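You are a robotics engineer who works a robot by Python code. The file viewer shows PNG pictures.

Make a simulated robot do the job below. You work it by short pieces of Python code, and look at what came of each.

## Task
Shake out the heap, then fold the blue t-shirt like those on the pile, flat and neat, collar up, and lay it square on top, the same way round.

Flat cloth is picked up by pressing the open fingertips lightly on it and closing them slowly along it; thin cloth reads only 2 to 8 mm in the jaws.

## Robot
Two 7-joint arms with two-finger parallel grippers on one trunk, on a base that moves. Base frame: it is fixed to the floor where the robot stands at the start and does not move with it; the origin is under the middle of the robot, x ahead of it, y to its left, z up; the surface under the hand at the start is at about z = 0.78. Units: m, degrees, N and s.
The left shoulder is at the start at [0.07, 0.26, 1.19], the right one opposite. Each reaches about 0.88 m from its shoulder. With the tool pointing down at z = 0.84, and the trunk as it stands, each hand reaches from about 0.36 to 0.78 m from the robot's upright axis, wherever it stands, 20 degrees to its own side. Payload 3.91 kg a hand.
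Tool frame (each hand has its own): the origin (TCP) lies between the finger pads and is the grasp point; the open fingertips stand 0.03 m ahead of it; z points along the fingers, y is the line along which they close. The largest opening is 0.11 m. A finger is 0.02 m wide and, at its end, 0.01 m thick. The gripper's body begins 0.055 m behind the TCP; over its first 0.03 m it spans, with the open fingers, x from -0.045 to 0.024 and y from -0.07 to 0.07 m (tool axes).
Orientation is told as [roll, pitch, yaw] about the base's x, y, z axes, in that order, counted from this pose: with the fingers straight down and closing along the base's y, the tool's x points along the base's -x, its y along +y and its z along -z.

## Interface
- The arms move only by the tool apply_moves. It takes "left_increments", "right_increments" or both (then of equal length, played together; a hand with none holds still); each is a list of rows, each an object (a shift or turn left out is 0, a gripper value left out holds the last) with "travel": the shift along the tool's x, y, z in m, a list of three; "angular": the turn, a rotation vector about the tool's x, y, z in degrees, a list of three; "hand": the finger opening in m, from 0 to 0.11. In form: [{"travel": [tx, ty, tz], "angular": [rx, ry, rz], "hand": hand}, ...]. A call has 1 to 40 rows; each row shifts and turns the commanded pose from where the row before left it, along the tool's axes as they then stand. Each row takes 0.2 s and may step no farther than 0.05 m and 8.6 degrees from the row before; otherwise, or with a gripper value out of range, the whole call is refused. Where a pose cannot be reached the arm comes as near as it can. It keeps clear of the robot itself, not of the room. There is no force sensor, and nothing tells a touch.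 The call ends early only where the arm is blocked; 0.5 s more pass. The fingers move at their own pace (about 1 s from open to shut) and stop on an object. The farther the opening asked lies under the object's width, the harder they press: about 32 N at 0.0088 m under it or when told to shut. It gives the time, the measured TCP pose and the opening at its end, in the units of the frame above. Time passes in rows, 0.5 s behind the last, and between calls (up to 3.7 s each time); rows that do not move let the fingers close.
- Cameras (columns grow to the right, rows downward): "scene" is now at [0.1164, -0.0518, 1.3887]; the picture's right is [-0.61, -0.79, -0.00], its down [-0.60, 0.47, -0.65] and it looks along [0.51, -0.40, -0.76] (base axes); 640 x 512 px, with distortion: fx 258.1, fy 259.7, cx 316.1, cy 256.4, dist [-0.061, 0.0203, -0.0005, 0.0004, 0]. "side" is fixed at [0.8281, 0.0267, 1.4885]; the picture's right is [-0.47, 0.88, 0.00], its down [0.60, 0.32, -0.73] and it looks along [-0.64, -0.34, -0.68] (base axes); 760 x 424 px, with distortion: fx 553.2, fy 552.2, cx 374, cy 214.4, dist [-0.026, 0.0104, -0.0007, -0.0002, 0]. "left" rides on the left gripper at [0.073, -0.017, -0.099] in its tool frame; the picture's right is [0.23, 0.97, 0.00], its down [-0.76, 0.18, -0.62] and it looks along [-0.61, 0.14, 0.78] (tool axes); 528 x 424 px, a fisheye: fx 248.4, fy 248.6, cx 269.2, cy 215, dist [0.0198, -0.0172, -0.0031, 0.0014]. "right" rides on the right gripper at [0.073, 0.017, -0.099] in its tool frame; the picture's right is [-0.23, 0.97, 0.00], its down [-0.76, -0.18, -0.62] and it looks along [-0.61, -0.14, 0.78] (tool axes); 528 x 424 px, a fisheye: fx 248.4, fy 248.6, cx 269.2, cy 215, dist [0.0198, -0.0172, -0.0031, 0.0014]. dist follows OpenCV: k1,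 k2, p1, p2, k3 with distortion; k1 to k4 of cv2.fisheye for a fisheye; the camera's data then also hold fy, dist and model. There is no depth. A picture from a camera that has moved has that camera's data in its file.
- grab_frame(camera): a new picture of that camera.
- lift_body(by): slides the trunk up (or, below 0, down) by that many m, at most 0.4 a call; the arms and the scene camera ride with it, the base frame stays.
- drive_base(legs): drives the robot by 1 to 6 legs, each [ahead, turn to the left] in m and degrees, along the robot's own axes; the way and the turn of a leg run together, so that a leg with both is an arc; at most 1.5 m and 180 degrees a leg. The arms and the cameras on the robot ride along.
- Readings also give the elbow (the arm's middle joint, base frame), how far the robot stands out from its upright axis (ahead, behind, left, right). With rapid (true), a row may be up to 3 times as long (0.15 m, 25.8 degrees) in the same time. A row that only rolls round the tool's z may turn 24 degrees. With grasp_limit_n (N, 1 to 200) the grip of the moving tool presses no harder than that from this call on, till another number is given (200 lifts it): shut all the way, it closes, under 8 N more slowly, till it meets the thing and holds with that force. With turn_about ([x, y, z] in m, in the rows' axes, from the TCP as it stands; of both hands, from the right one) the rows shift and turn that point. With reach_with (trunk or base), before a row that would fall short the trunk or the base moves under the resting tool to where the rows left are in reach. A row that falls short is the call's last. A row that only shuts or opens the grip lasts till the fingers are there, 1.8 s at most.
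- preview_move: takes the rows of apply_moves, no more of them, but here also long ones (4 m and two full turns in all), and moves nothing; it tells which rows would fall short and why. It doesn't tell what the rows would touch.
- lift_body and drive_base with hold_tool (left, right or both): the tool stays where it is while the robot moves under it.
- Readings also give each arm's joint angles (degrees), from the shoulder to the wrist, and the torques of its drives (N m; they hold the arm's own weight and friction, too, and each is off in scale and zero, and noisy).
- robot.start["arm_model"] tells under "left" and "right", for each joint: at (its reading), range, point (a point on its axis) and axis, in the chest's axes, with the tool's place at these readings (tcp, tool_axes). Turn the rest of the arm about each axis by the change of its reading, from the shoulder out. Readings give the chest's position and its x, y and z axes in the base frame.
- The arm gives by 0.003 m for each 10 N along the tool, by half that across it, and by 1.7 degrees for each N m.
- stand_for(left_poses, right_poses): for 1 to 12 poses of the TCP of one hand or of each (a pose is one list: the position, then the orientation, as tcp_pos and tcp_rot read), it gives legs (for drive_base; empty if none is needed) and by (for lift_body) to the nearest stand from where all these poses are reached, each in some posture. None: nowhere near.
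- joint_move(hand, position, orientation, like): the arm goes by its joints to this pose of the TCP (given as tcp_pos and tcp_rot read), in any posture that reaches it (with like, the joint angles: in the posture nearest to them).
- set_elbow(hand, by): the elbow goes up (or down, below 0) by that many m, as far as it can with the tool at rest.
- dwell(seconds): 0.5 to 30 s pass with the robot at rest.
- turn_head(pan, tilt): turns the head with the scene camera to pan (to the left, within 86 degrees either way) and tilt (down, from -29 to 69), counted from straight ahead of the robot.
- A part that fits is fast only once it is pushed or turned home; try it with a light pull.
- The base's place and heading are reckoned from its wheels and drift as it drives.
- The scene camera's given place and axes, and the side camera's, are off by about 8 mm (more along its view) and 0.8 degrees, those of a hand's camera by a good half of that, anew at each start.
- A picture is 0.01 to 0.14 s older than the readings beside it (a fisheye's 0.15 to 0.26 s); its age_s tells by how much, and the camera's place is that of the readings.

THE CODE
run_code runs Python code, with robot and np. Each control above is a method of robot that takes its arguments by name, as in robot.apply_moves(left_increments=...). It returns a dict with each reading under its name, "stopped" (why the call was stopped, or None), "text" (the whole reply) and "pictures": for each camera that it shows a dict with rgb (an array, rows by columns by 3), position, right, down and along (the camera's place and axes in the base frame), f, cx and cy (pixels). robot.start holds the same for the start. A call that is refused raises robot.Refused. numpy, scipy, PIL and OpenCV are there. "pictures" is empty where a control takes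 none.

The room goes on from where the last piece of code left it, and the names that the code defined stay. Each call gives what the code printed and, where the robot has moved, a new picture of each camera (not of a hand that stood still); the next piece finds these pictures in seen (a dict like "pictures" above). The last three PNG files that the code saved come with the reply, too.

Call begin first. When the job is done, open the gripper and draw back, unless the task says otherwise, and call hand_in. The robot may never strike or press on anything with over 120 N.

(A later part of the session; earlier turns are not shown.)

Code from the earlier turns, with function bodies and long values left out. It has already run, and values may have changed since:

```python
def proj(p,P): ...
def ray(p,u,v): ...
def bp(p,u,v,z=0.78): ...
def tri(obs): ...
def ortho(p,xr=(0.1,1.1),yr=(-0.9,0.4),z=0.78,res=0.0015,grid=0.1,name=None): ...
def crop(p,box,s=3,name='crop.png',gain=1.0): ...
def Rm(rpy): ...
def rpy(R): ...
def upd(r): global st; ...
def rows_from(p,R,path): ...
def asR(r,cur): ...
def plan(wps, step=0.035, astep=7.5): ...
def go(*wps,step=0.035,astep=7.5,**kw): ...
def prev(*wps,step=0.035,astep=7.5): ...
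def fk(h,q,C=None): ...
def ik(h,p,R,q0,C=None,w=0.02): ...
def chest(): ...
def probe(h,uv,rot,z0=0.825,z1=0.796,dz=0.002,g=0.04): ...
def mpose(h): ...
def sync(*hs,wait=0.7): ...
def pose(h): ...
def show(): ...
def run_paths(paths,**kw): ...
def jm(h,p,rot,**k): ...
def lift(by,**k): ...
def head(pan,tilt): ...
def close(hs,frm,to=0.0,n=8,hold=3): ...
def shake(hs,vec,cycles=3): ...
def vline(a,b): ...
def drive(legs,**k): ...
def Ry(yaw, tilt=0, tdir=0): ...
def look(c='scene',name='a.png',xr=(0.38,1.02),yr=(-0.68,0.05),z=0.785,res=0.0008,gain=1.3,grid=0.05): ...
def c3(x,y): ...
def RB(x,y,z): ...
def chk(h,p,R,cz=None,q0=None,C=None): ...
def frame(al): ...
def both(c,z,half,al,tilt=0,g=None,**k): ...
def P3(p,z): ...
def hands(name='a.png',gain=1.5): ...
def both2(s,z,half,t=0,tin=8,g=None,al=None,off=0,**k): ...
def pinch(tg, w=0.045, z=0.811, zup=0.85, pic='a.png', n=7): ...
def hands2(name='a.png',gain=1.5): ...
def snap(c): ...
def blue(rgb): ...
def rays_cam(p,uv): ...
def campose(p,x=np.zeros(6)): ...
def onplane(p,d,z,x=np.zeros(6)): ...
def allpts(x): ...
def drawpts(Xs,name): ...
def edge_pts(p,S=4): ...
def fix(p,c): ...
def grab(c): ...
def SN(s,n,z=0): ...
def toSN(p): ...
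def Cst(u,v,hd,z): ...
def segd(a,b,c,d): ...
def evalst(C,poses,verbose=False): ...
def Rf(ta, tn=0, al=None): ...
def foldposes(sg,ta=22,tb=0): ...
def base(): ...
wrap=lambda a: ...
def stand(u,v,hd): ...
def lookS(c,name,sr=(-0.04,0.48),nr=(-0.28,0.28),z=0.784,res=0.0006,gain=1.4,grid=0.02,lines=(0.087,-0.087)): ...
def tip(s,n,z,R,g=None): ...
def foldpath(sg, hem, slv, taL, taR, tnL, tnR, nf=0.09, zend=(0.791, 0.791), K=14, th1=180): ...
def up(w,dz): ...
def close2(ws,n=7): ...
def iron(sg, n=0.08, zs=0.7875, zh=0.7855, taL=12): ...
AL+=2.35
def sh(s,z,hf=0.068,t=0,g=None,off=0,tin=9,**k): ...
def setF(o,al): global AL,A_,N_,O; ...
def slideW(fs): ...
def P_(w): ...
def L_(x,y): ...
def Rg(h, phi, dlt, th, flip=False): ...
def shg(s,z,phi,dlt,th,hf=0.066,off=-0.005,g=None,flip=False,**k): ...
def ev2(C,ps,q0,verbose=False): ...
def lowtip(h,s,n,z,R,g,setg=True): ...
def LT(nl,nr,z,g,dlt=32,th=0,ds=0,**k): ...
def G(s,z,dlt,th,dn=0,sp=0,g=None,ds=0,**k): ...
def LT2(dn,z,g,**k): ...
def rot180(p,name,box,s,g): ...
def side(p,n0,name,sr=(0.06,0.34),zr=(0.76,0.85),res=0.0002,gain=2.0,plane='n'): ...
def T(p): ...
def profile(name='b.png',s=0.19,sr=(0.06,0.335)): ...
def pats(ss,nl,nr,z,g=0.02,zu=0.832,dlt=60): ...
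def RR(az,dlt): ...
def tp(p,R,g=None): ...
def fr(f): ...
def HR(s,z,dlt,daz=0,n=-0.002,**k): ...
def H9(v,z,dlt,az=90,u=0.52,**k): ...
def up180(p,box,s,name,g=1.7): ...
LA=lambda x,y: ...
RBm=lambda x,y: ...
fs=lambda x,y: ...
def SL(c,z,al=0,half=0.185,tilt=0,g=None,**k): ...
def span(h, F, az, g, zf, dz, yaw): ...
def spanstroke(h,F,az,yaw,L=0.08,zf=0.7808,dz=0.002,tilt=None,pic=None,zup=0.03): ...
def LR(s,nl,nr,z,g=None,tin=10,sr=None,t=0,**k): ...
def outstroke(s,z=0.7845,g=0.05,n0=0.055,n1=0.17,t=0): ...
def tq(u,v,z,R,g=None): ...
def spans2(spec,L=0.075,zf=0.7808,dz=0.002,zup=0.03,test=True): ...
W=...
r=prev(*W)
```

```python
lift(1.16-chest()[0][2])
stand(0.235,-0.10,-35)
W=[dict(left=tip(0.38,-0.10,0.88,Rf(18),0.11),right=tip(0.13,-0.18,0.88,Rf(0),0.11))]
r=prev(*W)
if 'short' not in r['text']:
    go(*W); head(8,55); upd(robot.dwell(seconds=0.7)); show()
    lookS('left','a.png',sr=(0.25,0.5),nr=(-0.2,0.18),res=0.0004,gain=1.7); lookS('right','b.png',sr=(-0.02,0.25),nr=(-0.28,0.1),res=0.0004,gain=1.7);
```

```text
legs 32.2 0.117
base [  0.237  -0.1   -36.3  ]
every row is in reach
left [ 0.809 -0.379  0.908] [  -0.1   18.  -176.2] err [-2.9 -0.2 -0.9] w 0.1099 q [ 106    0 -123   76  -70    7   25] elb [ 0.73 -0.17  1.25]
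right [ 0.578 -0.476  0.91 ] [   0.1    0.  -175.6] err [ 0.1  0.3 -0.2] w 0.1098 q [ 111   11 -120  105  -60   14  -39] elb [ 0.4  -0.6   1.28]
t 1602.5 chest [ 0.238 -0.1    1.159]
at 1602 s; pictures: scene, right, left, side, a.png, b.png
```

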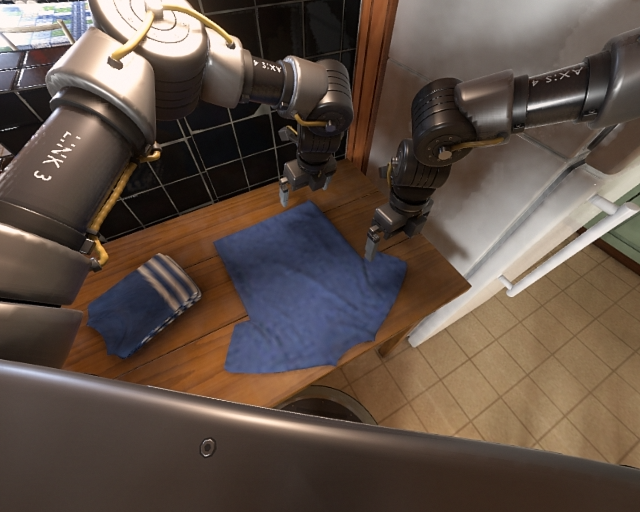

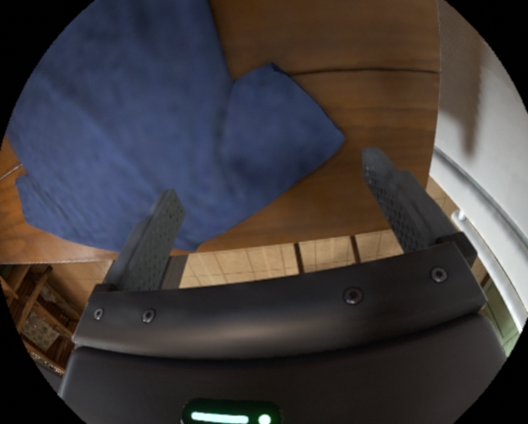

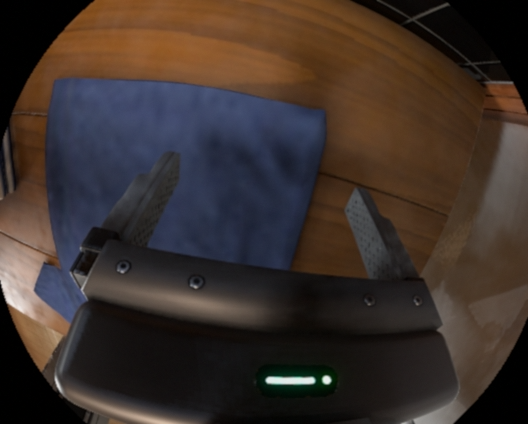

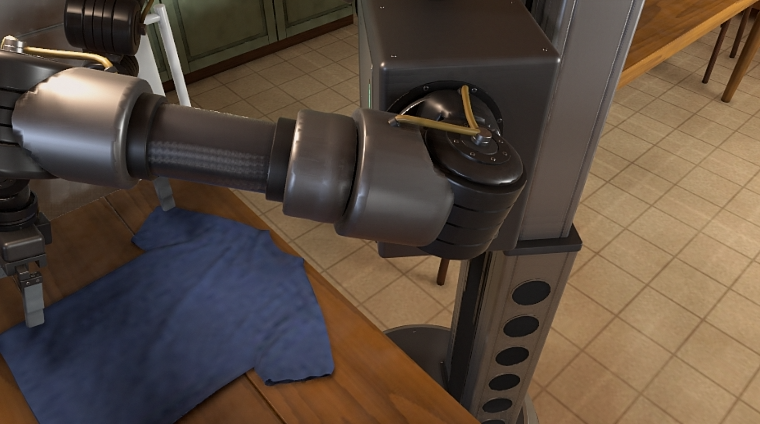

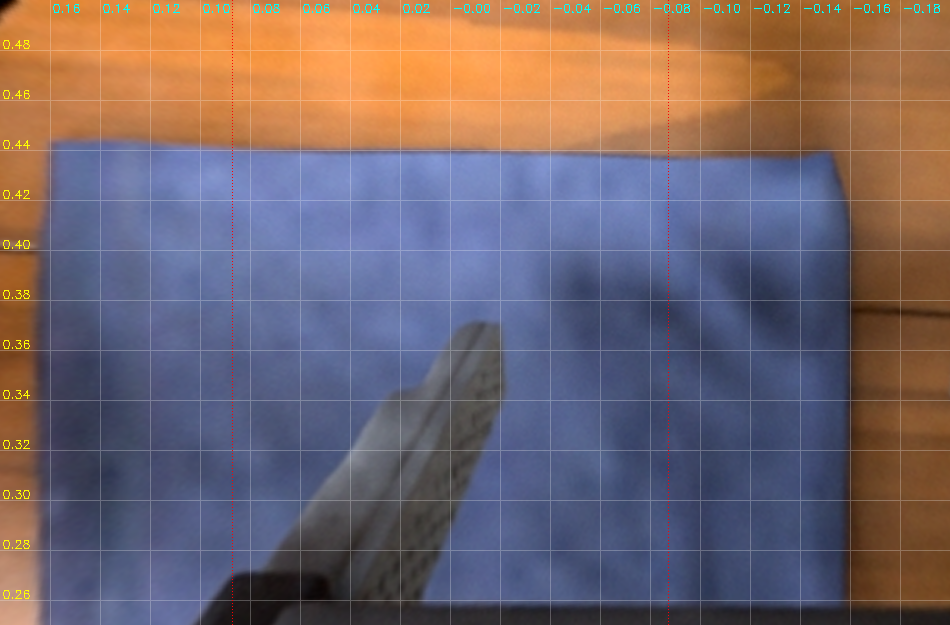

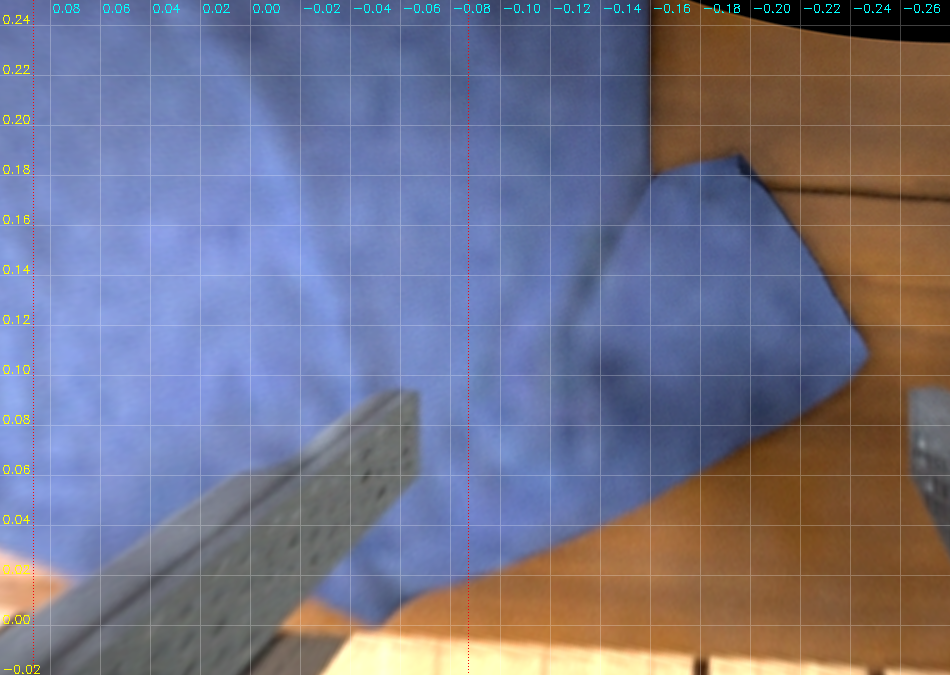

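```python
setF(SN(0,0.002),AL)
def foldpath2(sg,hem,slv,taL,taR,tnL,tnR,nf,zend,K=14,hk=0.85):
    W=[]
    for th in np.linspace(0,180,K+1)[1:]:
        t=np.radians(th); f=th/180; w={}
        for h,(s_,nm),ta,tn,ze in(('left',hem,taL,tnL,zend[0]),('right',slv,taR,tnR,zend[1])):
            r_=nm-nf; n=nf+r_*np.cos(t); z=0.785+(ze-0.785)*f+hk*r_*np.sin(t)
            w[h]=tip(s_,sg*n,z,Rf(ta,sg*tn*max(0,2*f-1)))
        W.append(w)
    return W
def PW(sg,hem,slv,f,taL,wl=0.037,wr=0.044,zl=0.7835,zr=0.781):
    gl_,gr_=wl*(1-f),wr*(1-f)
    return dict(left=tip(hem[0],sg*(hem[1]+max(gl_,0.003)/2),zl,Rf(taL),float(gl_)),right=tip(slv[0],sg*(slv[1]+max(gr_,0.003)/2),zr,Rf(0),float(gr_)))
hemP=(0.417,0.130); slvP=(0.127,0.203)
Wf=foldpath2(-1,hemP,slvP,18,0,10,20,0.0885,(0.791,0.794))
W0=PW(-1,hemP,slvP,0,18)
r=prev(W0,*Wf,step=0.05,astep=8.5)
if 'every row' in r['text']:
    go(up(W0,0.035),dict(left=(None,),n=4)); go(dict(W0,step=0.01),dict(left=(None,),n=2)); show(); hands('a.png',2.0)
```

```text
right hand would fall short: row 16, 17 (row 16: joint 2, 5 at its end (1 is at the shoulder); short by 0.004 m and 1.0 degrees; the last pose is in reach with the trunk moved by 0.15 m; with reach_with the robot looks for a place from which the rows are in reach)
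at 1602 s; pictures: scene, side
```

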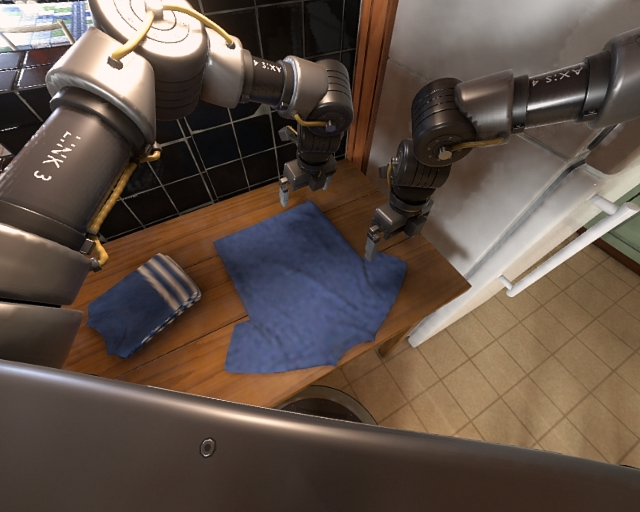

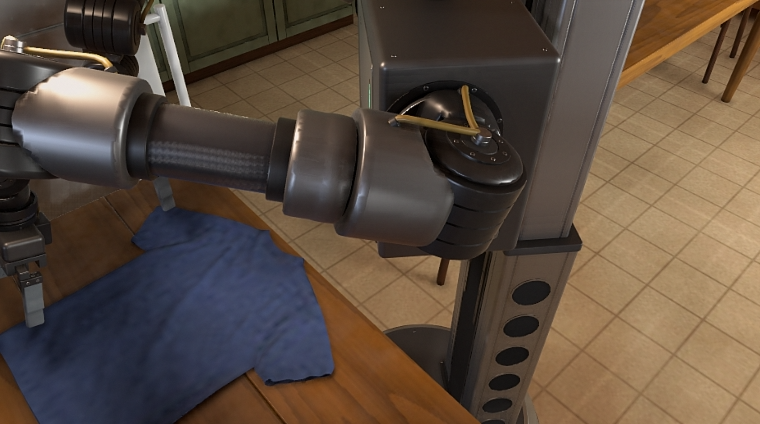

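```python
Wf=foldpath2(-1,hemP,slvP,18,0,10,8,0.0885,(0.791,0.794))
r=prev(W0,*Wf,dict(left=tip(0.417,-0.01,0.792,Rf(18,-8)),right=tip(0.127,0.075,0.796,Rf(0,0))),step=0.05,astep=8.5)
if 'every row' in r['text']:
    go(up(W0,0.035),dict(left=(None,),n=4)); go(dict(W0,step=0.01),dict(left=(None,),n=2)); show(); hands('a.png',2.0)
```

```text
every row is in reach
left [ 0.849 -0.424  0.815] [  -0.1   18.  -176. ] err [-2.8 -1.6  2.9] w 0.0373 q [  92  -10 -130   44  -64   12   10] elb [ 0.69 -0.22  1.14]
right [ 0.578 -0.519  0.812] [   0.     0.2 -175.8] err [ 0.3 -0.2  0.6] w 0.0436 q [ 101   13 -127   96  -55    7  -48] elb [ 0.41 -0.62  1.21]
t 1605.2 chest [ 0.237 -0.099  1.155]
at 1605 s; pictures: scene, right, left, side, a.png
```

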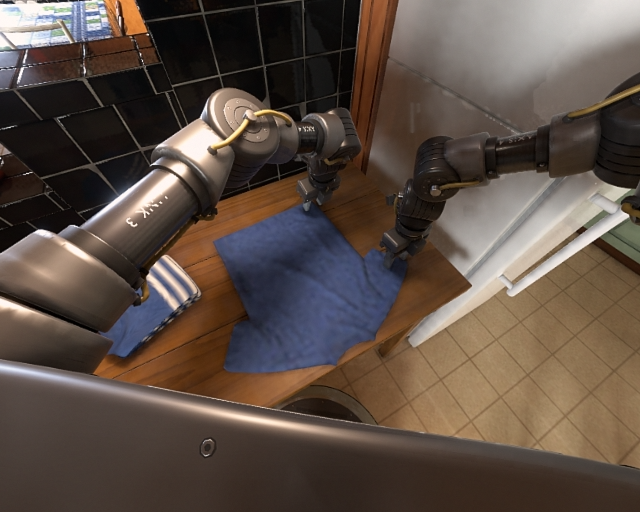

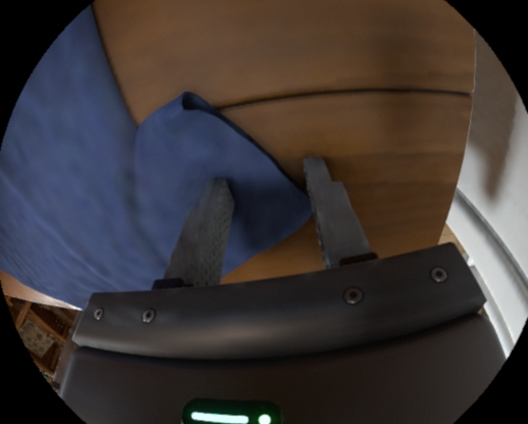

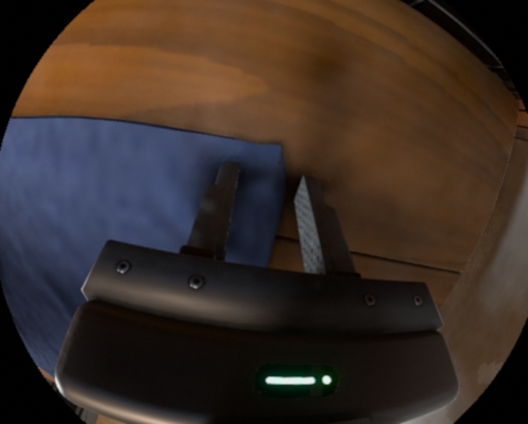

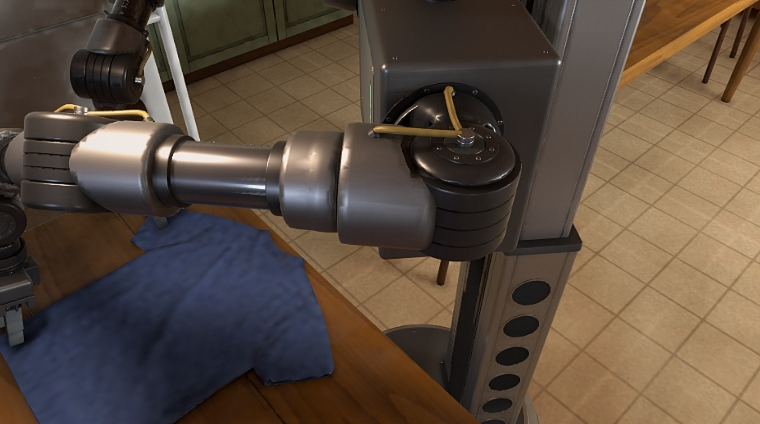

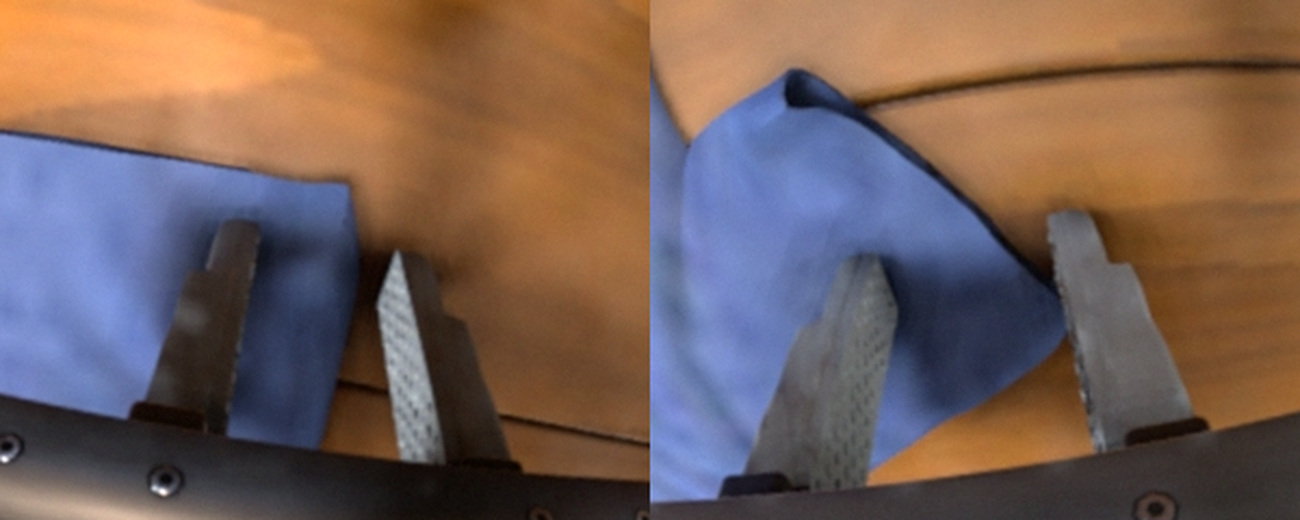

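```python
go(PW(-1,hemP,slvP,0,18,zl=0.7818),dict(left=(None,),n=1))
go(*[PW(-1,hemP,slvP,f,18,zl=0.7818) for f in np.linspace(0,1,9)[1:]],dict(left=(None,),n=3)); show(); hands('a.png',2.0)
go(*Wf[:6],step=0.015); upd(robot.dwell(seconds=0.5)); show()
lookS('left','b.png',sr=(0.3,0.5),nr=(-0.2,0.18),res=0.0004,gain=1.8); lookS('scene','c.png',gain=1.6);
```

```text
off left [-0.003 -0.001  0.004] 0.2
left [ 0.849 -0.407  0.813] [   0.2   18.4 -176.1] err [-2.1 -1.2  3. ] w 0.0034 q [  93   -5 -128   53  -64    7   13] elb [ 0.72 -0.2   1.16]
right [ 0.576 -0.498  0.813] [   0.3    0.3 -175.7] err [-0.2  0.8  2. ] w 0.0033 q [ 101   11 -126   99  -56    5  -45] elb [ 0.41 -0.61  1.21]
t 1608.0 chest [ 0.237 -0.1    1.155]
left [ 0.848 -0.371  0.85 ] [  -0.1   18.4 -176.2] err [-0.4  0.2 -0.9] w 0.0033 q [  98    2 -122   67  -69    1   16] elb [ 0.75 -0.16  1.19]
right [ 0.568 -0.407  0.913] [   0.    -0.1 -175.7] err [-1.   1.4 -1.1] w 0.0033 q [ 111    6 -115  110  -61   12  -27] elb [ 0.43 -0.57  1.28]
t 1611.7 chest [ 0.238 -0.099  1.158]
at 1612 s; pictures: scene, right, left, side, a.png, b.png, c.png
```

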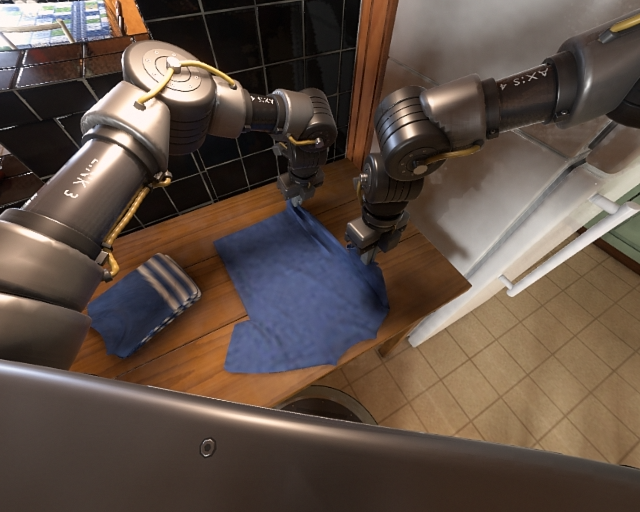

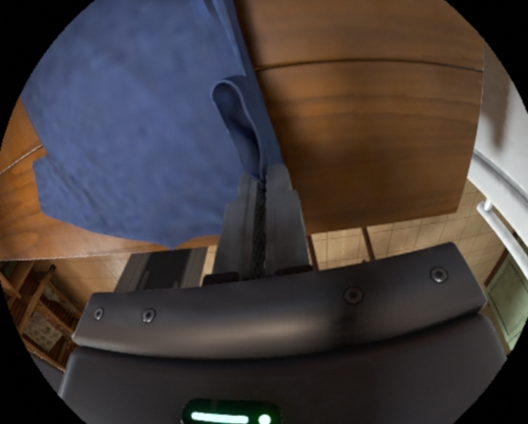

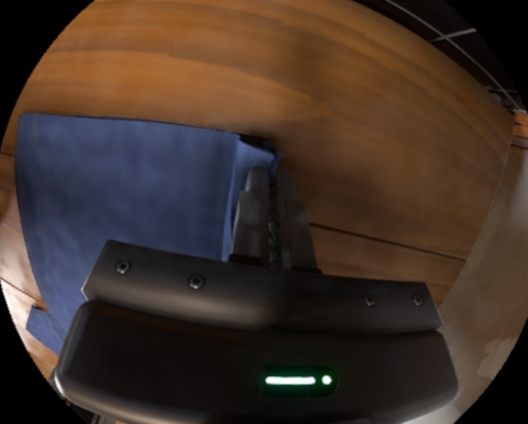

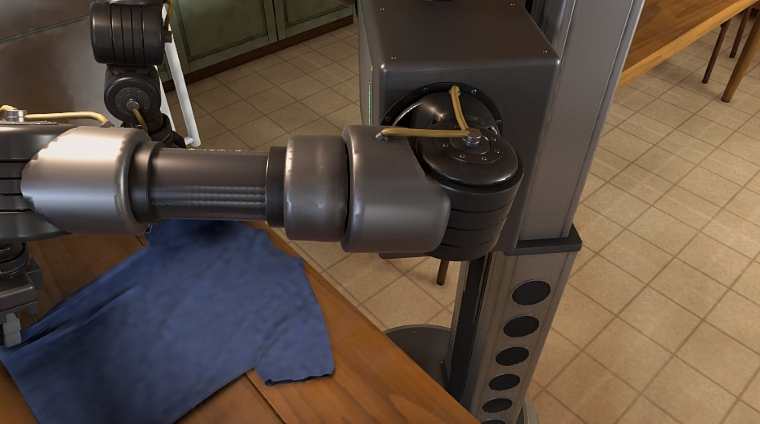

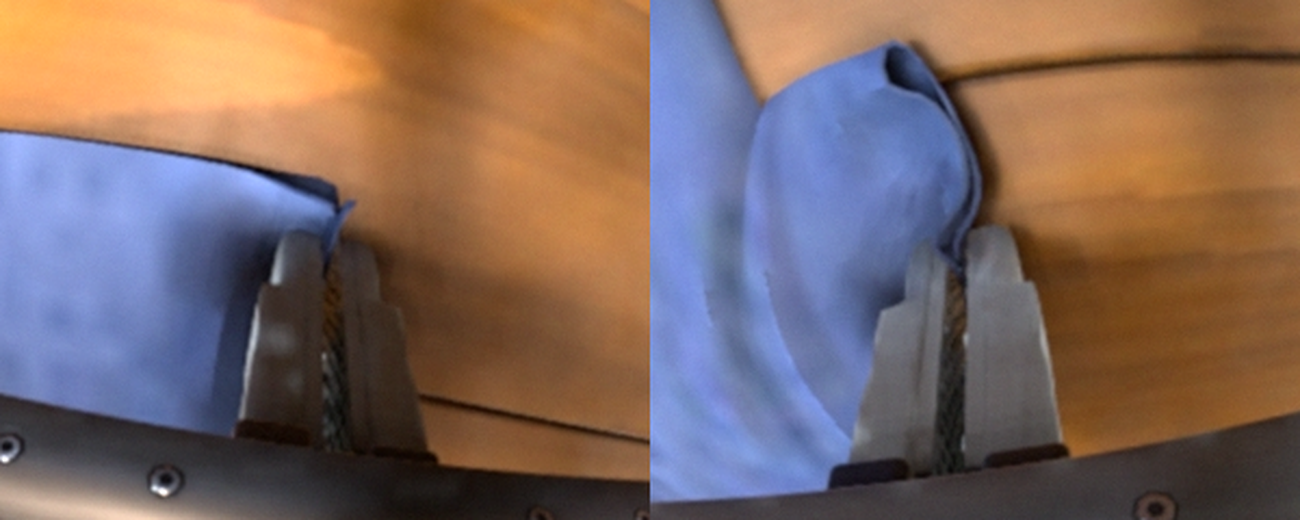

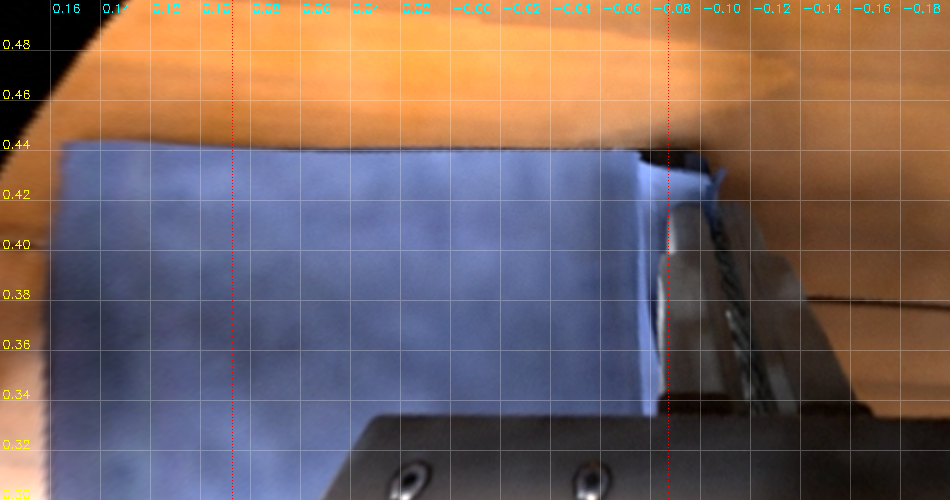

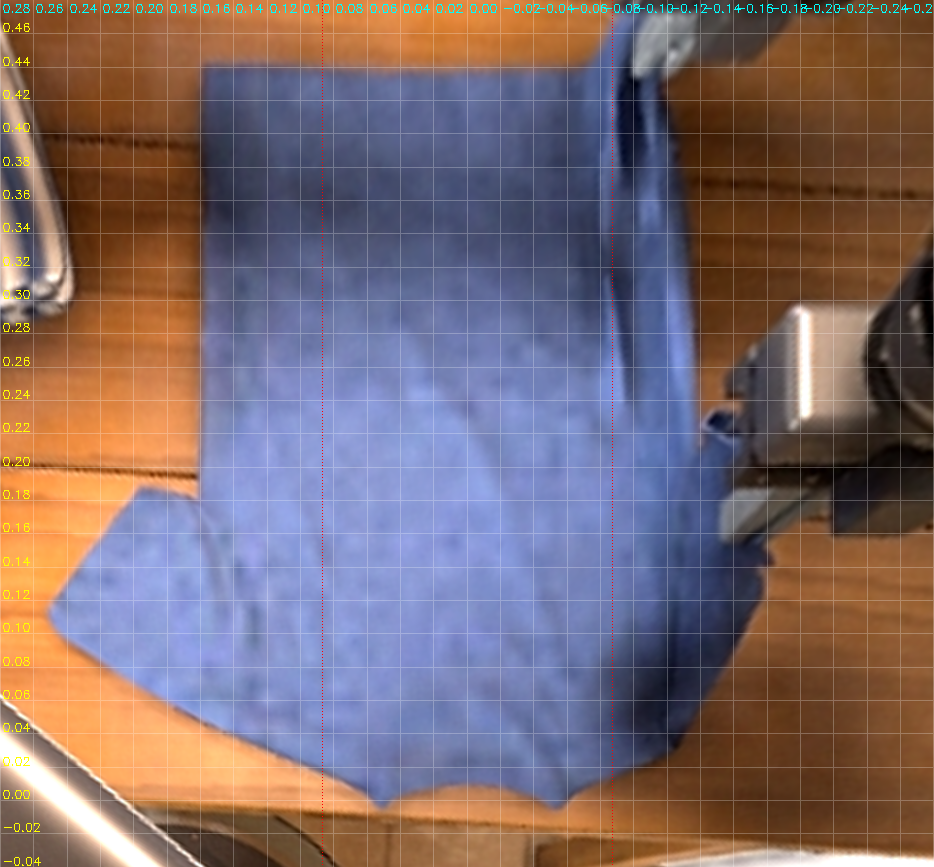

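```python
go(dict(left=tip(0.417,-0.098,0.838,Rf(18))),step=0.006); upd(robot.dwell(seconds=0.5)); show()
a=grab('left'); crop(a,(170,90,330,230),6,'a.png',2.4)
crop(grab('scene'),(250,180,400,330),6,'b.png',1.8)
```

```text
left [ 0.847 -0.372  0.867] [  -0.1   18.3 -176.2] err [-1.5  0.2  0.7] w 0.0033 q [  99    3 -121   68  -70    2   16] elb [ 0.74 -0.16  1.2 ]
right [ 0.568 -0.407  0.913] [   0.    -0.1 -175.7] err [-1.   1.4 -1.1] w 0.0033 q [ 111    6 -115  110  -61   12  -27] elb [ 0.43 -0.57  1.28]
t 1613.2 chest [ 0.238 -0.099  1.158]
at 1613 s; pictures: scene, left, side, a.png, b.png
```

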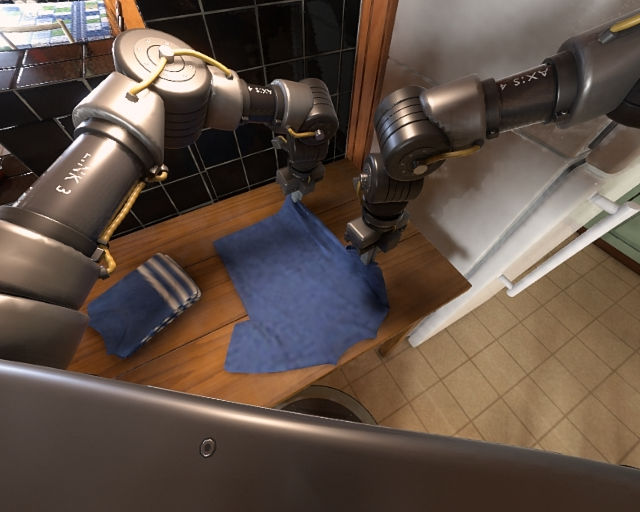

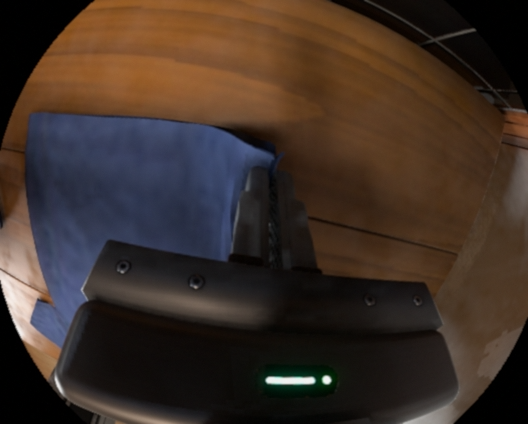

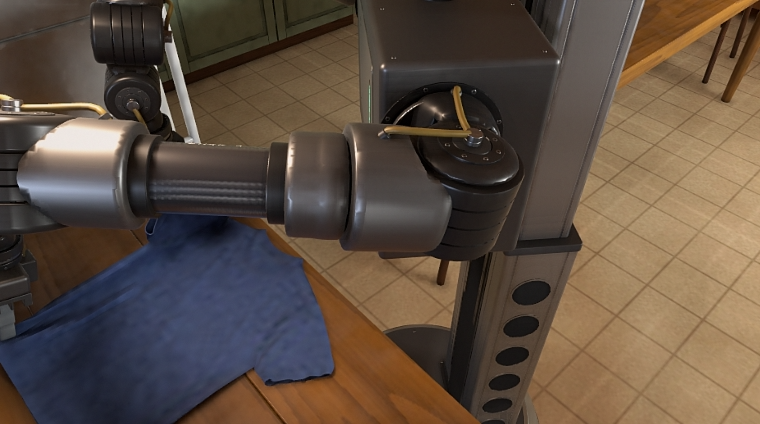

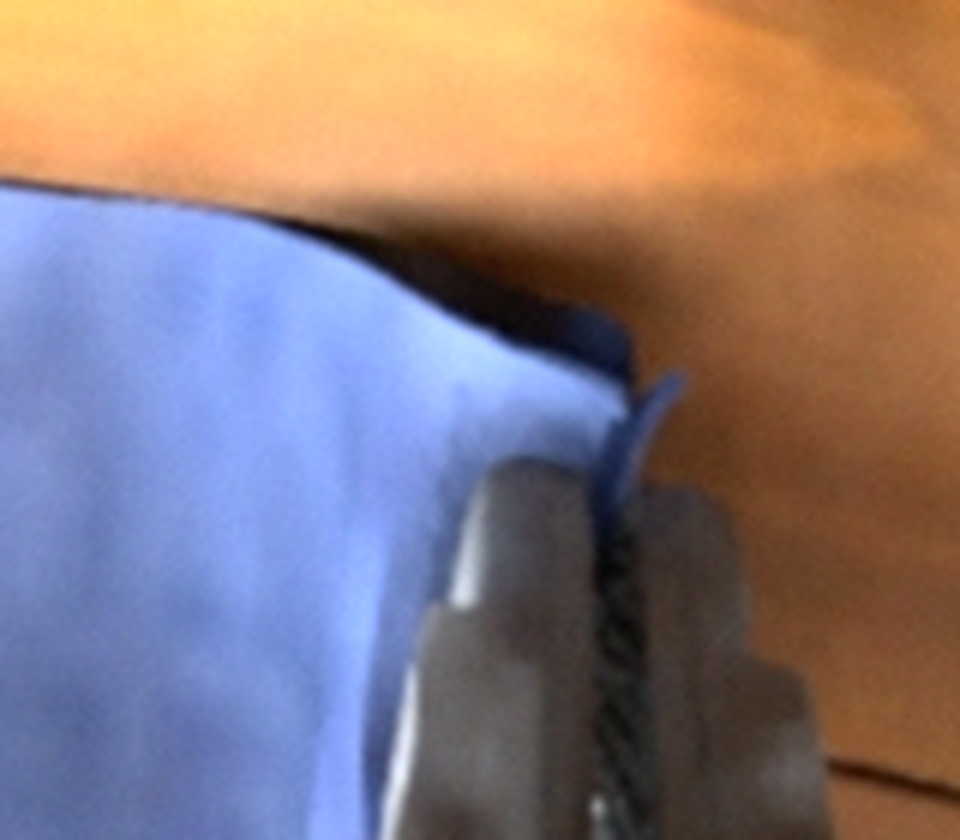

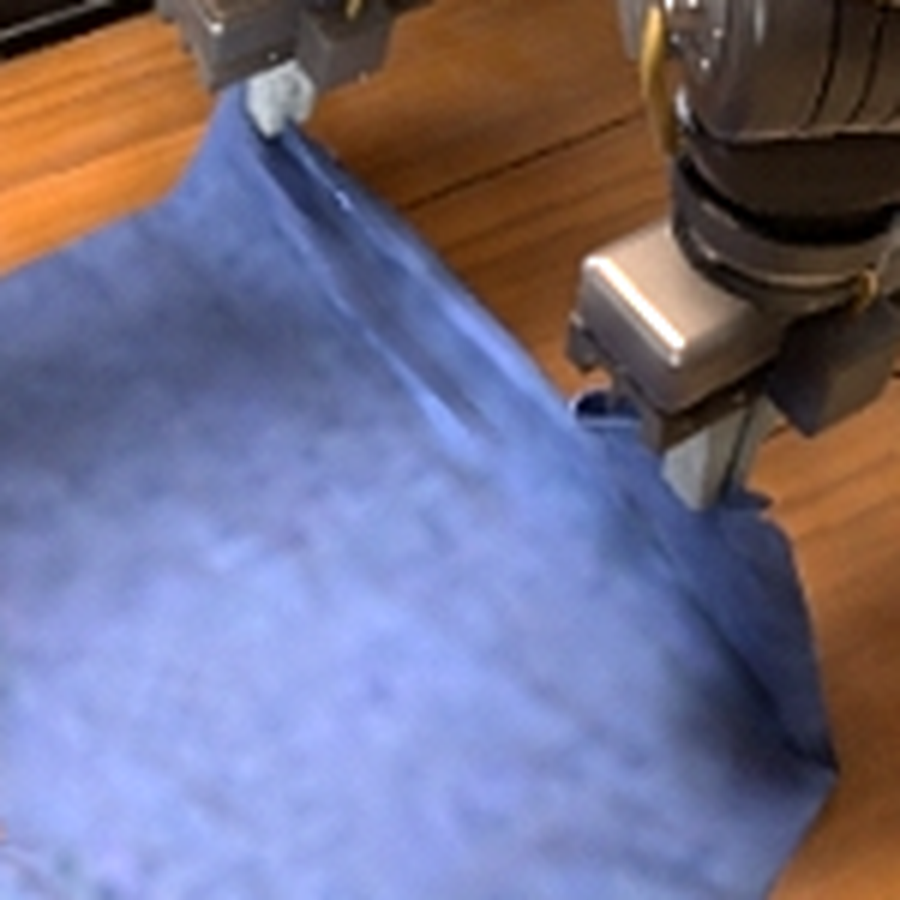

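```python
Wf=foldpath2(-1,(0.417,0.142),slvP,18,0,10,8,0.0885,(0.792,0.794),hk=0.92)
go(*Wf[6:],step=0.015); upd(robot.dwell(seconds=0.6)); show()
lookS('scene','a.png',nr=(-0.18,0.28),z=0.787,gain=1.6); lookS('left','b.png',sr=(0.3,0.5),nr=(-0.16,0.18),res=0.0004,gain=1.9,z=0.786); hands('c.png',2.0);
```

```text
left [ 0.843 -0.304  0.82 ] [  10.6   17.5 -172.7] err [-0.3  0.5  0. ] w 0.0033 q [  96   20 -120   92  -60  -15   24] elb [ 0.8  -0.06  1.18]
right [ 0.56  -0.265  0.824] [   8.2    0.3 -175.6] err [ 1.6 -0.5 -0. ] w 0.0033 q [ 100  -20 -116  105  -67    1   -7] elb [ 0.51 -0.42  1.21]
t 1618.2 chest [ 0.238 -0.099  1.158]
at 1618 s; pictures: scene, right, left, side, a.png, b.png, c.png
```

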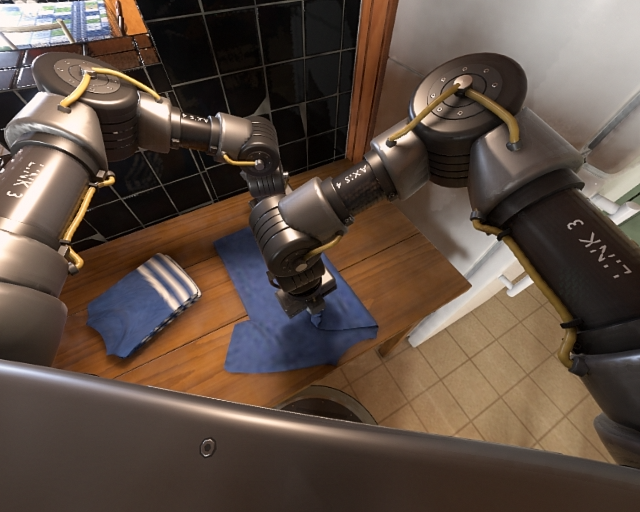

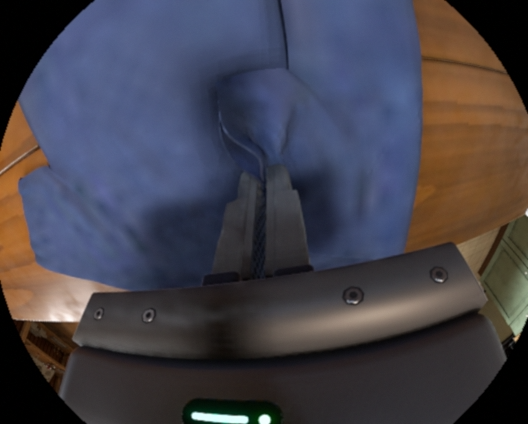

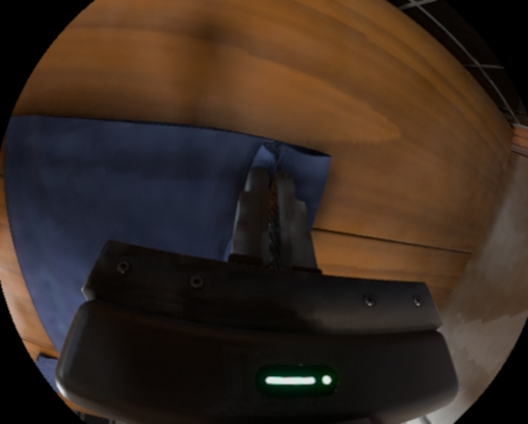

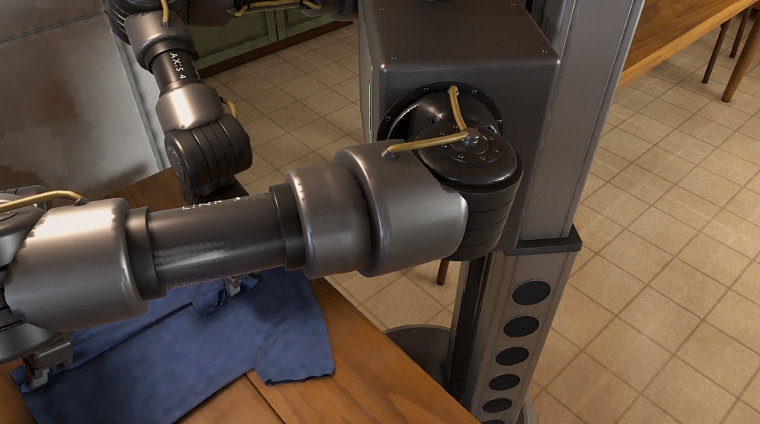

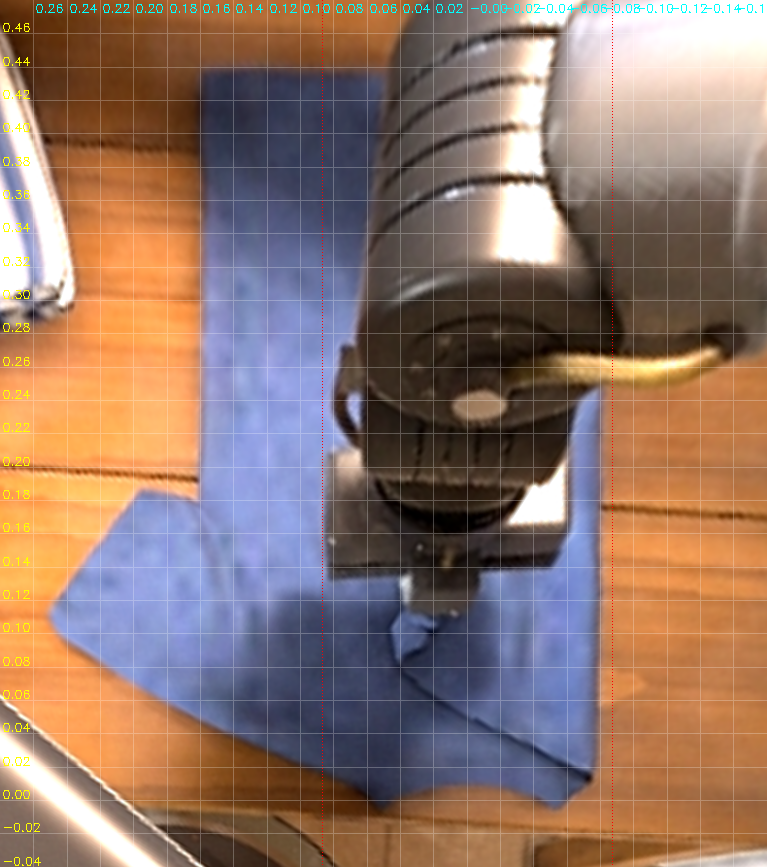

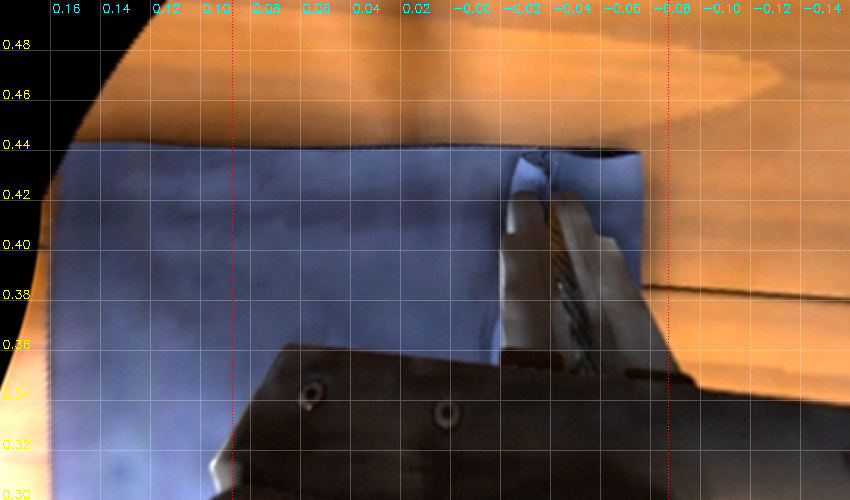

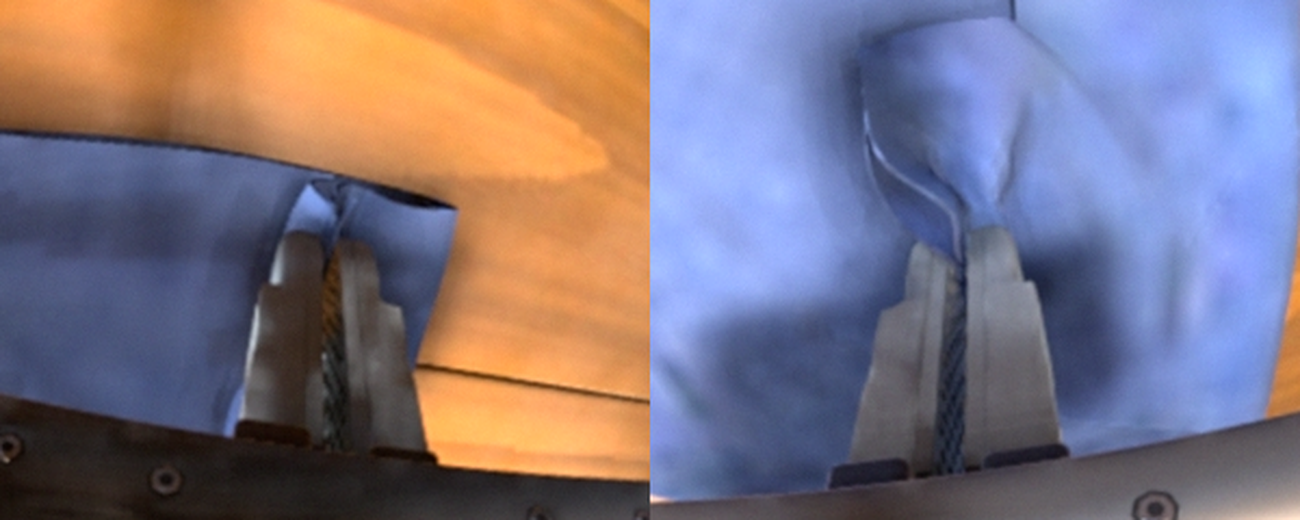

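```python
Wf=foldpath2(-1,(0.417,0.141),slvP,18,0,10,8,0.0915,(0.792,0.794),hk=0.86)
go(*Wf[12:3:-1],step=0.015)
go(*Wf[5:],step=0.015); upd(robot.dwell(seconds=0.6)); show()
lookS('scene','a.png',nr=(-0.18,0.28),z=0.787,gain=1.6); lookS('left','b.png',sr=(0.3,0.5),nr=(-0.16,0.18),res=0.0004,gain=1.9,z=0.786); lookS('right','c.png',sr=(0.04,0.3),nr=(-0.16,0.18),res=0.0004,gain=1.8,z=0.786);
```

```text
left [ 0.842 -0.311  0.82 ] [  10.2   17.5 -172.8] err [-1.4 -0.1 -0.3] w 0.0033 q [  95   18 -119   89  -60  -15   23] elb [ 0.8  -0.07  1.18]
right [ 0.559 -0.273  0.824] [   8.     0.1 -175.6] err [-0.6 -2.2 -0.1] w 0.0033 q [  99  -19 -116  105  -68    0   -8] elb [ 0.51 -0.43  1.2 ]
t 1627.7 chest [ 0.238 -0.098  1.161]
at 1628 s; pictures: scene, right, left, side, a.png, b.png, c.png
```

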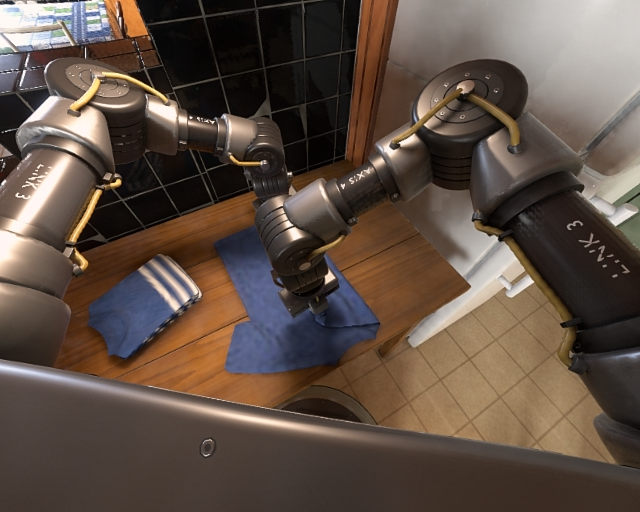

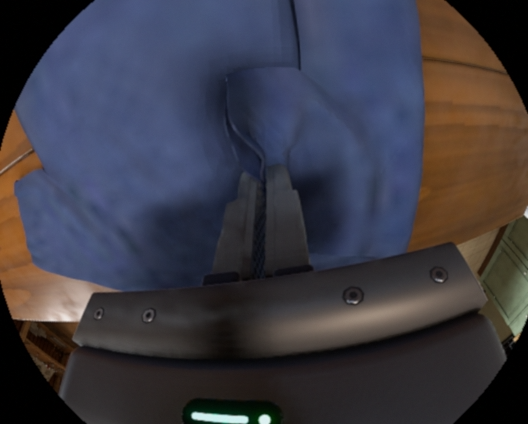

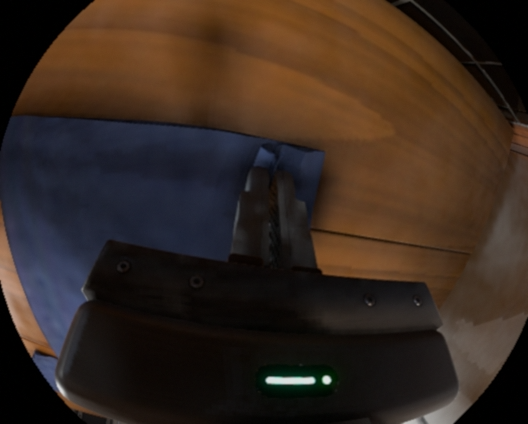

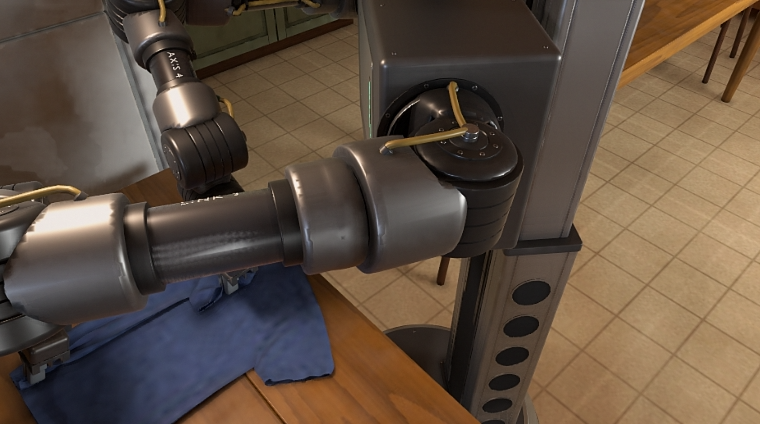

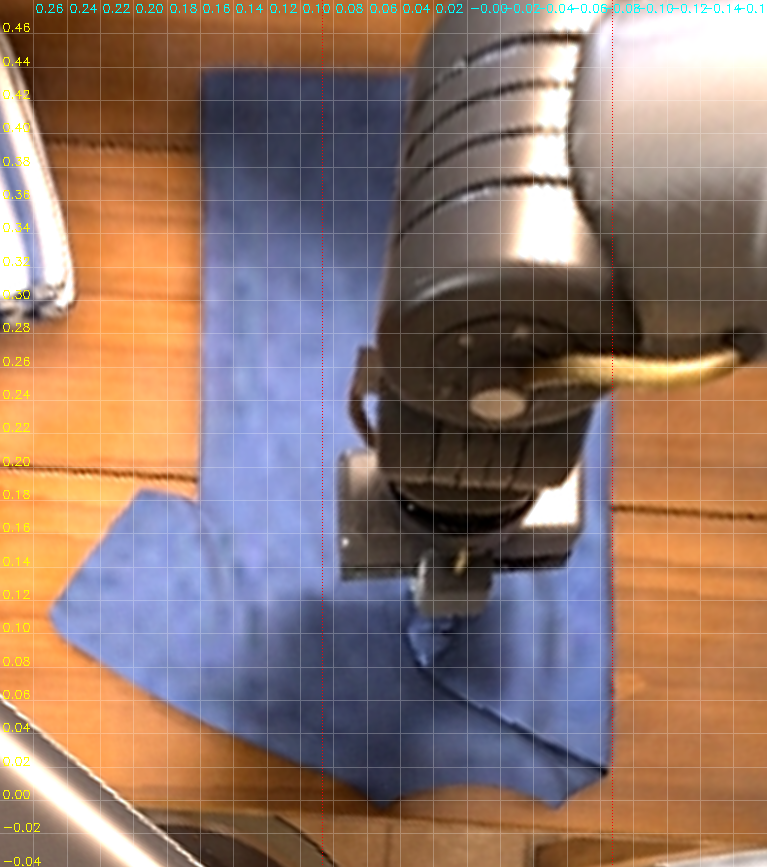

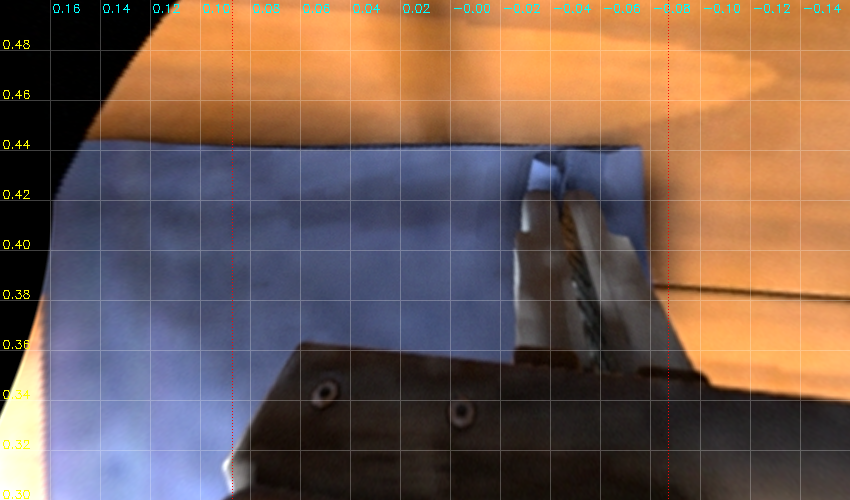

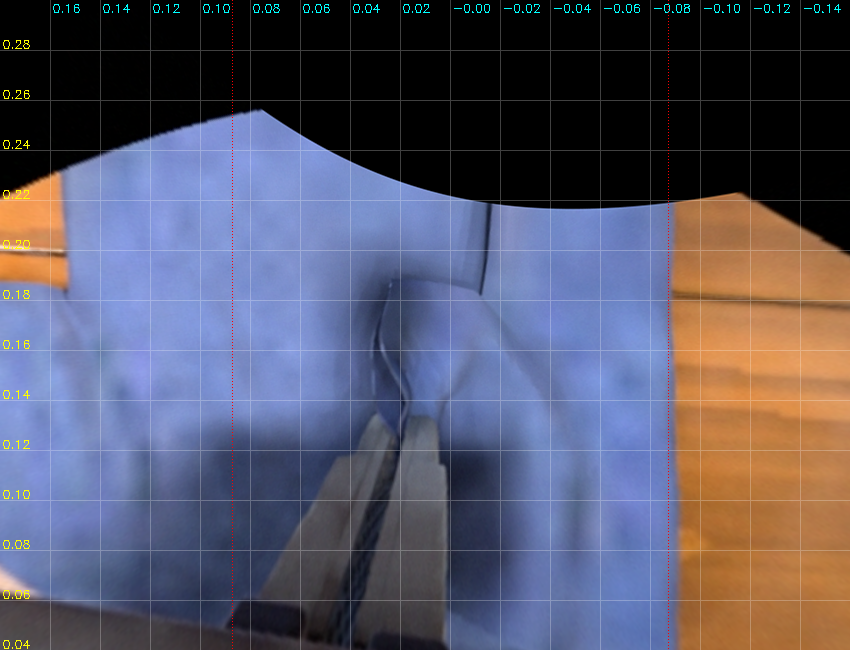

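```python
go(dict(left=(None,None,0.016),right=(None,None,0.016),n=4))
go(dict(left=tip(0.417,-0.008,0.7955,Rf(18,-8),0.016),right=tip(0.127,0.072,0.797,Rf(0,0),0.016),step=0.008))
go(dict(left=tip(0.417,-0.005,0.84,Rf(18),0.016),right=tip(0.127,0.074,0.84,Rf(0,3),0.016),step=0.02))
go(dict(left=tip(0.37,-0.03,0.88,Rf(14),0.11),right=tip(0.11,-0.02,0.88,Rf(0,0),0.11)))
upd(robot.dwell(seconds=0.6)); show()
lookS('left','a.png',sr=(0.24,0.48),nr=(-0.13,0.18),res=0.00035,z=0.786,gain=1.9); lookS('right','b.png',sr=(-0.02,0.24),nr=(-0.13,0.18),res=0.00035,z=0.787,gain=1.7);
```

```text
left [ 0.796 -0.307  0.911] [  -0.3   14.  -176. ] err [-2.3 -0.   1.5] w 0.1098 q [ 108   12 -119   94  -71    4   30] elb [ 0.77 -0.1   1.26]
right [ 0.545 -0.316  0.909] [   0.2    0.  -175.6] err [-0.1  0.  -0.5] w 0.1099 q [ 108   -4 -107  116  -67    8  -12] elb [ 0.46 -0.52  1.27]
t 1638.3 chest [ 0.238 -0.1    1.157]
at 1638 s; pictures: scene, right, left, side, a.png, b.png
```

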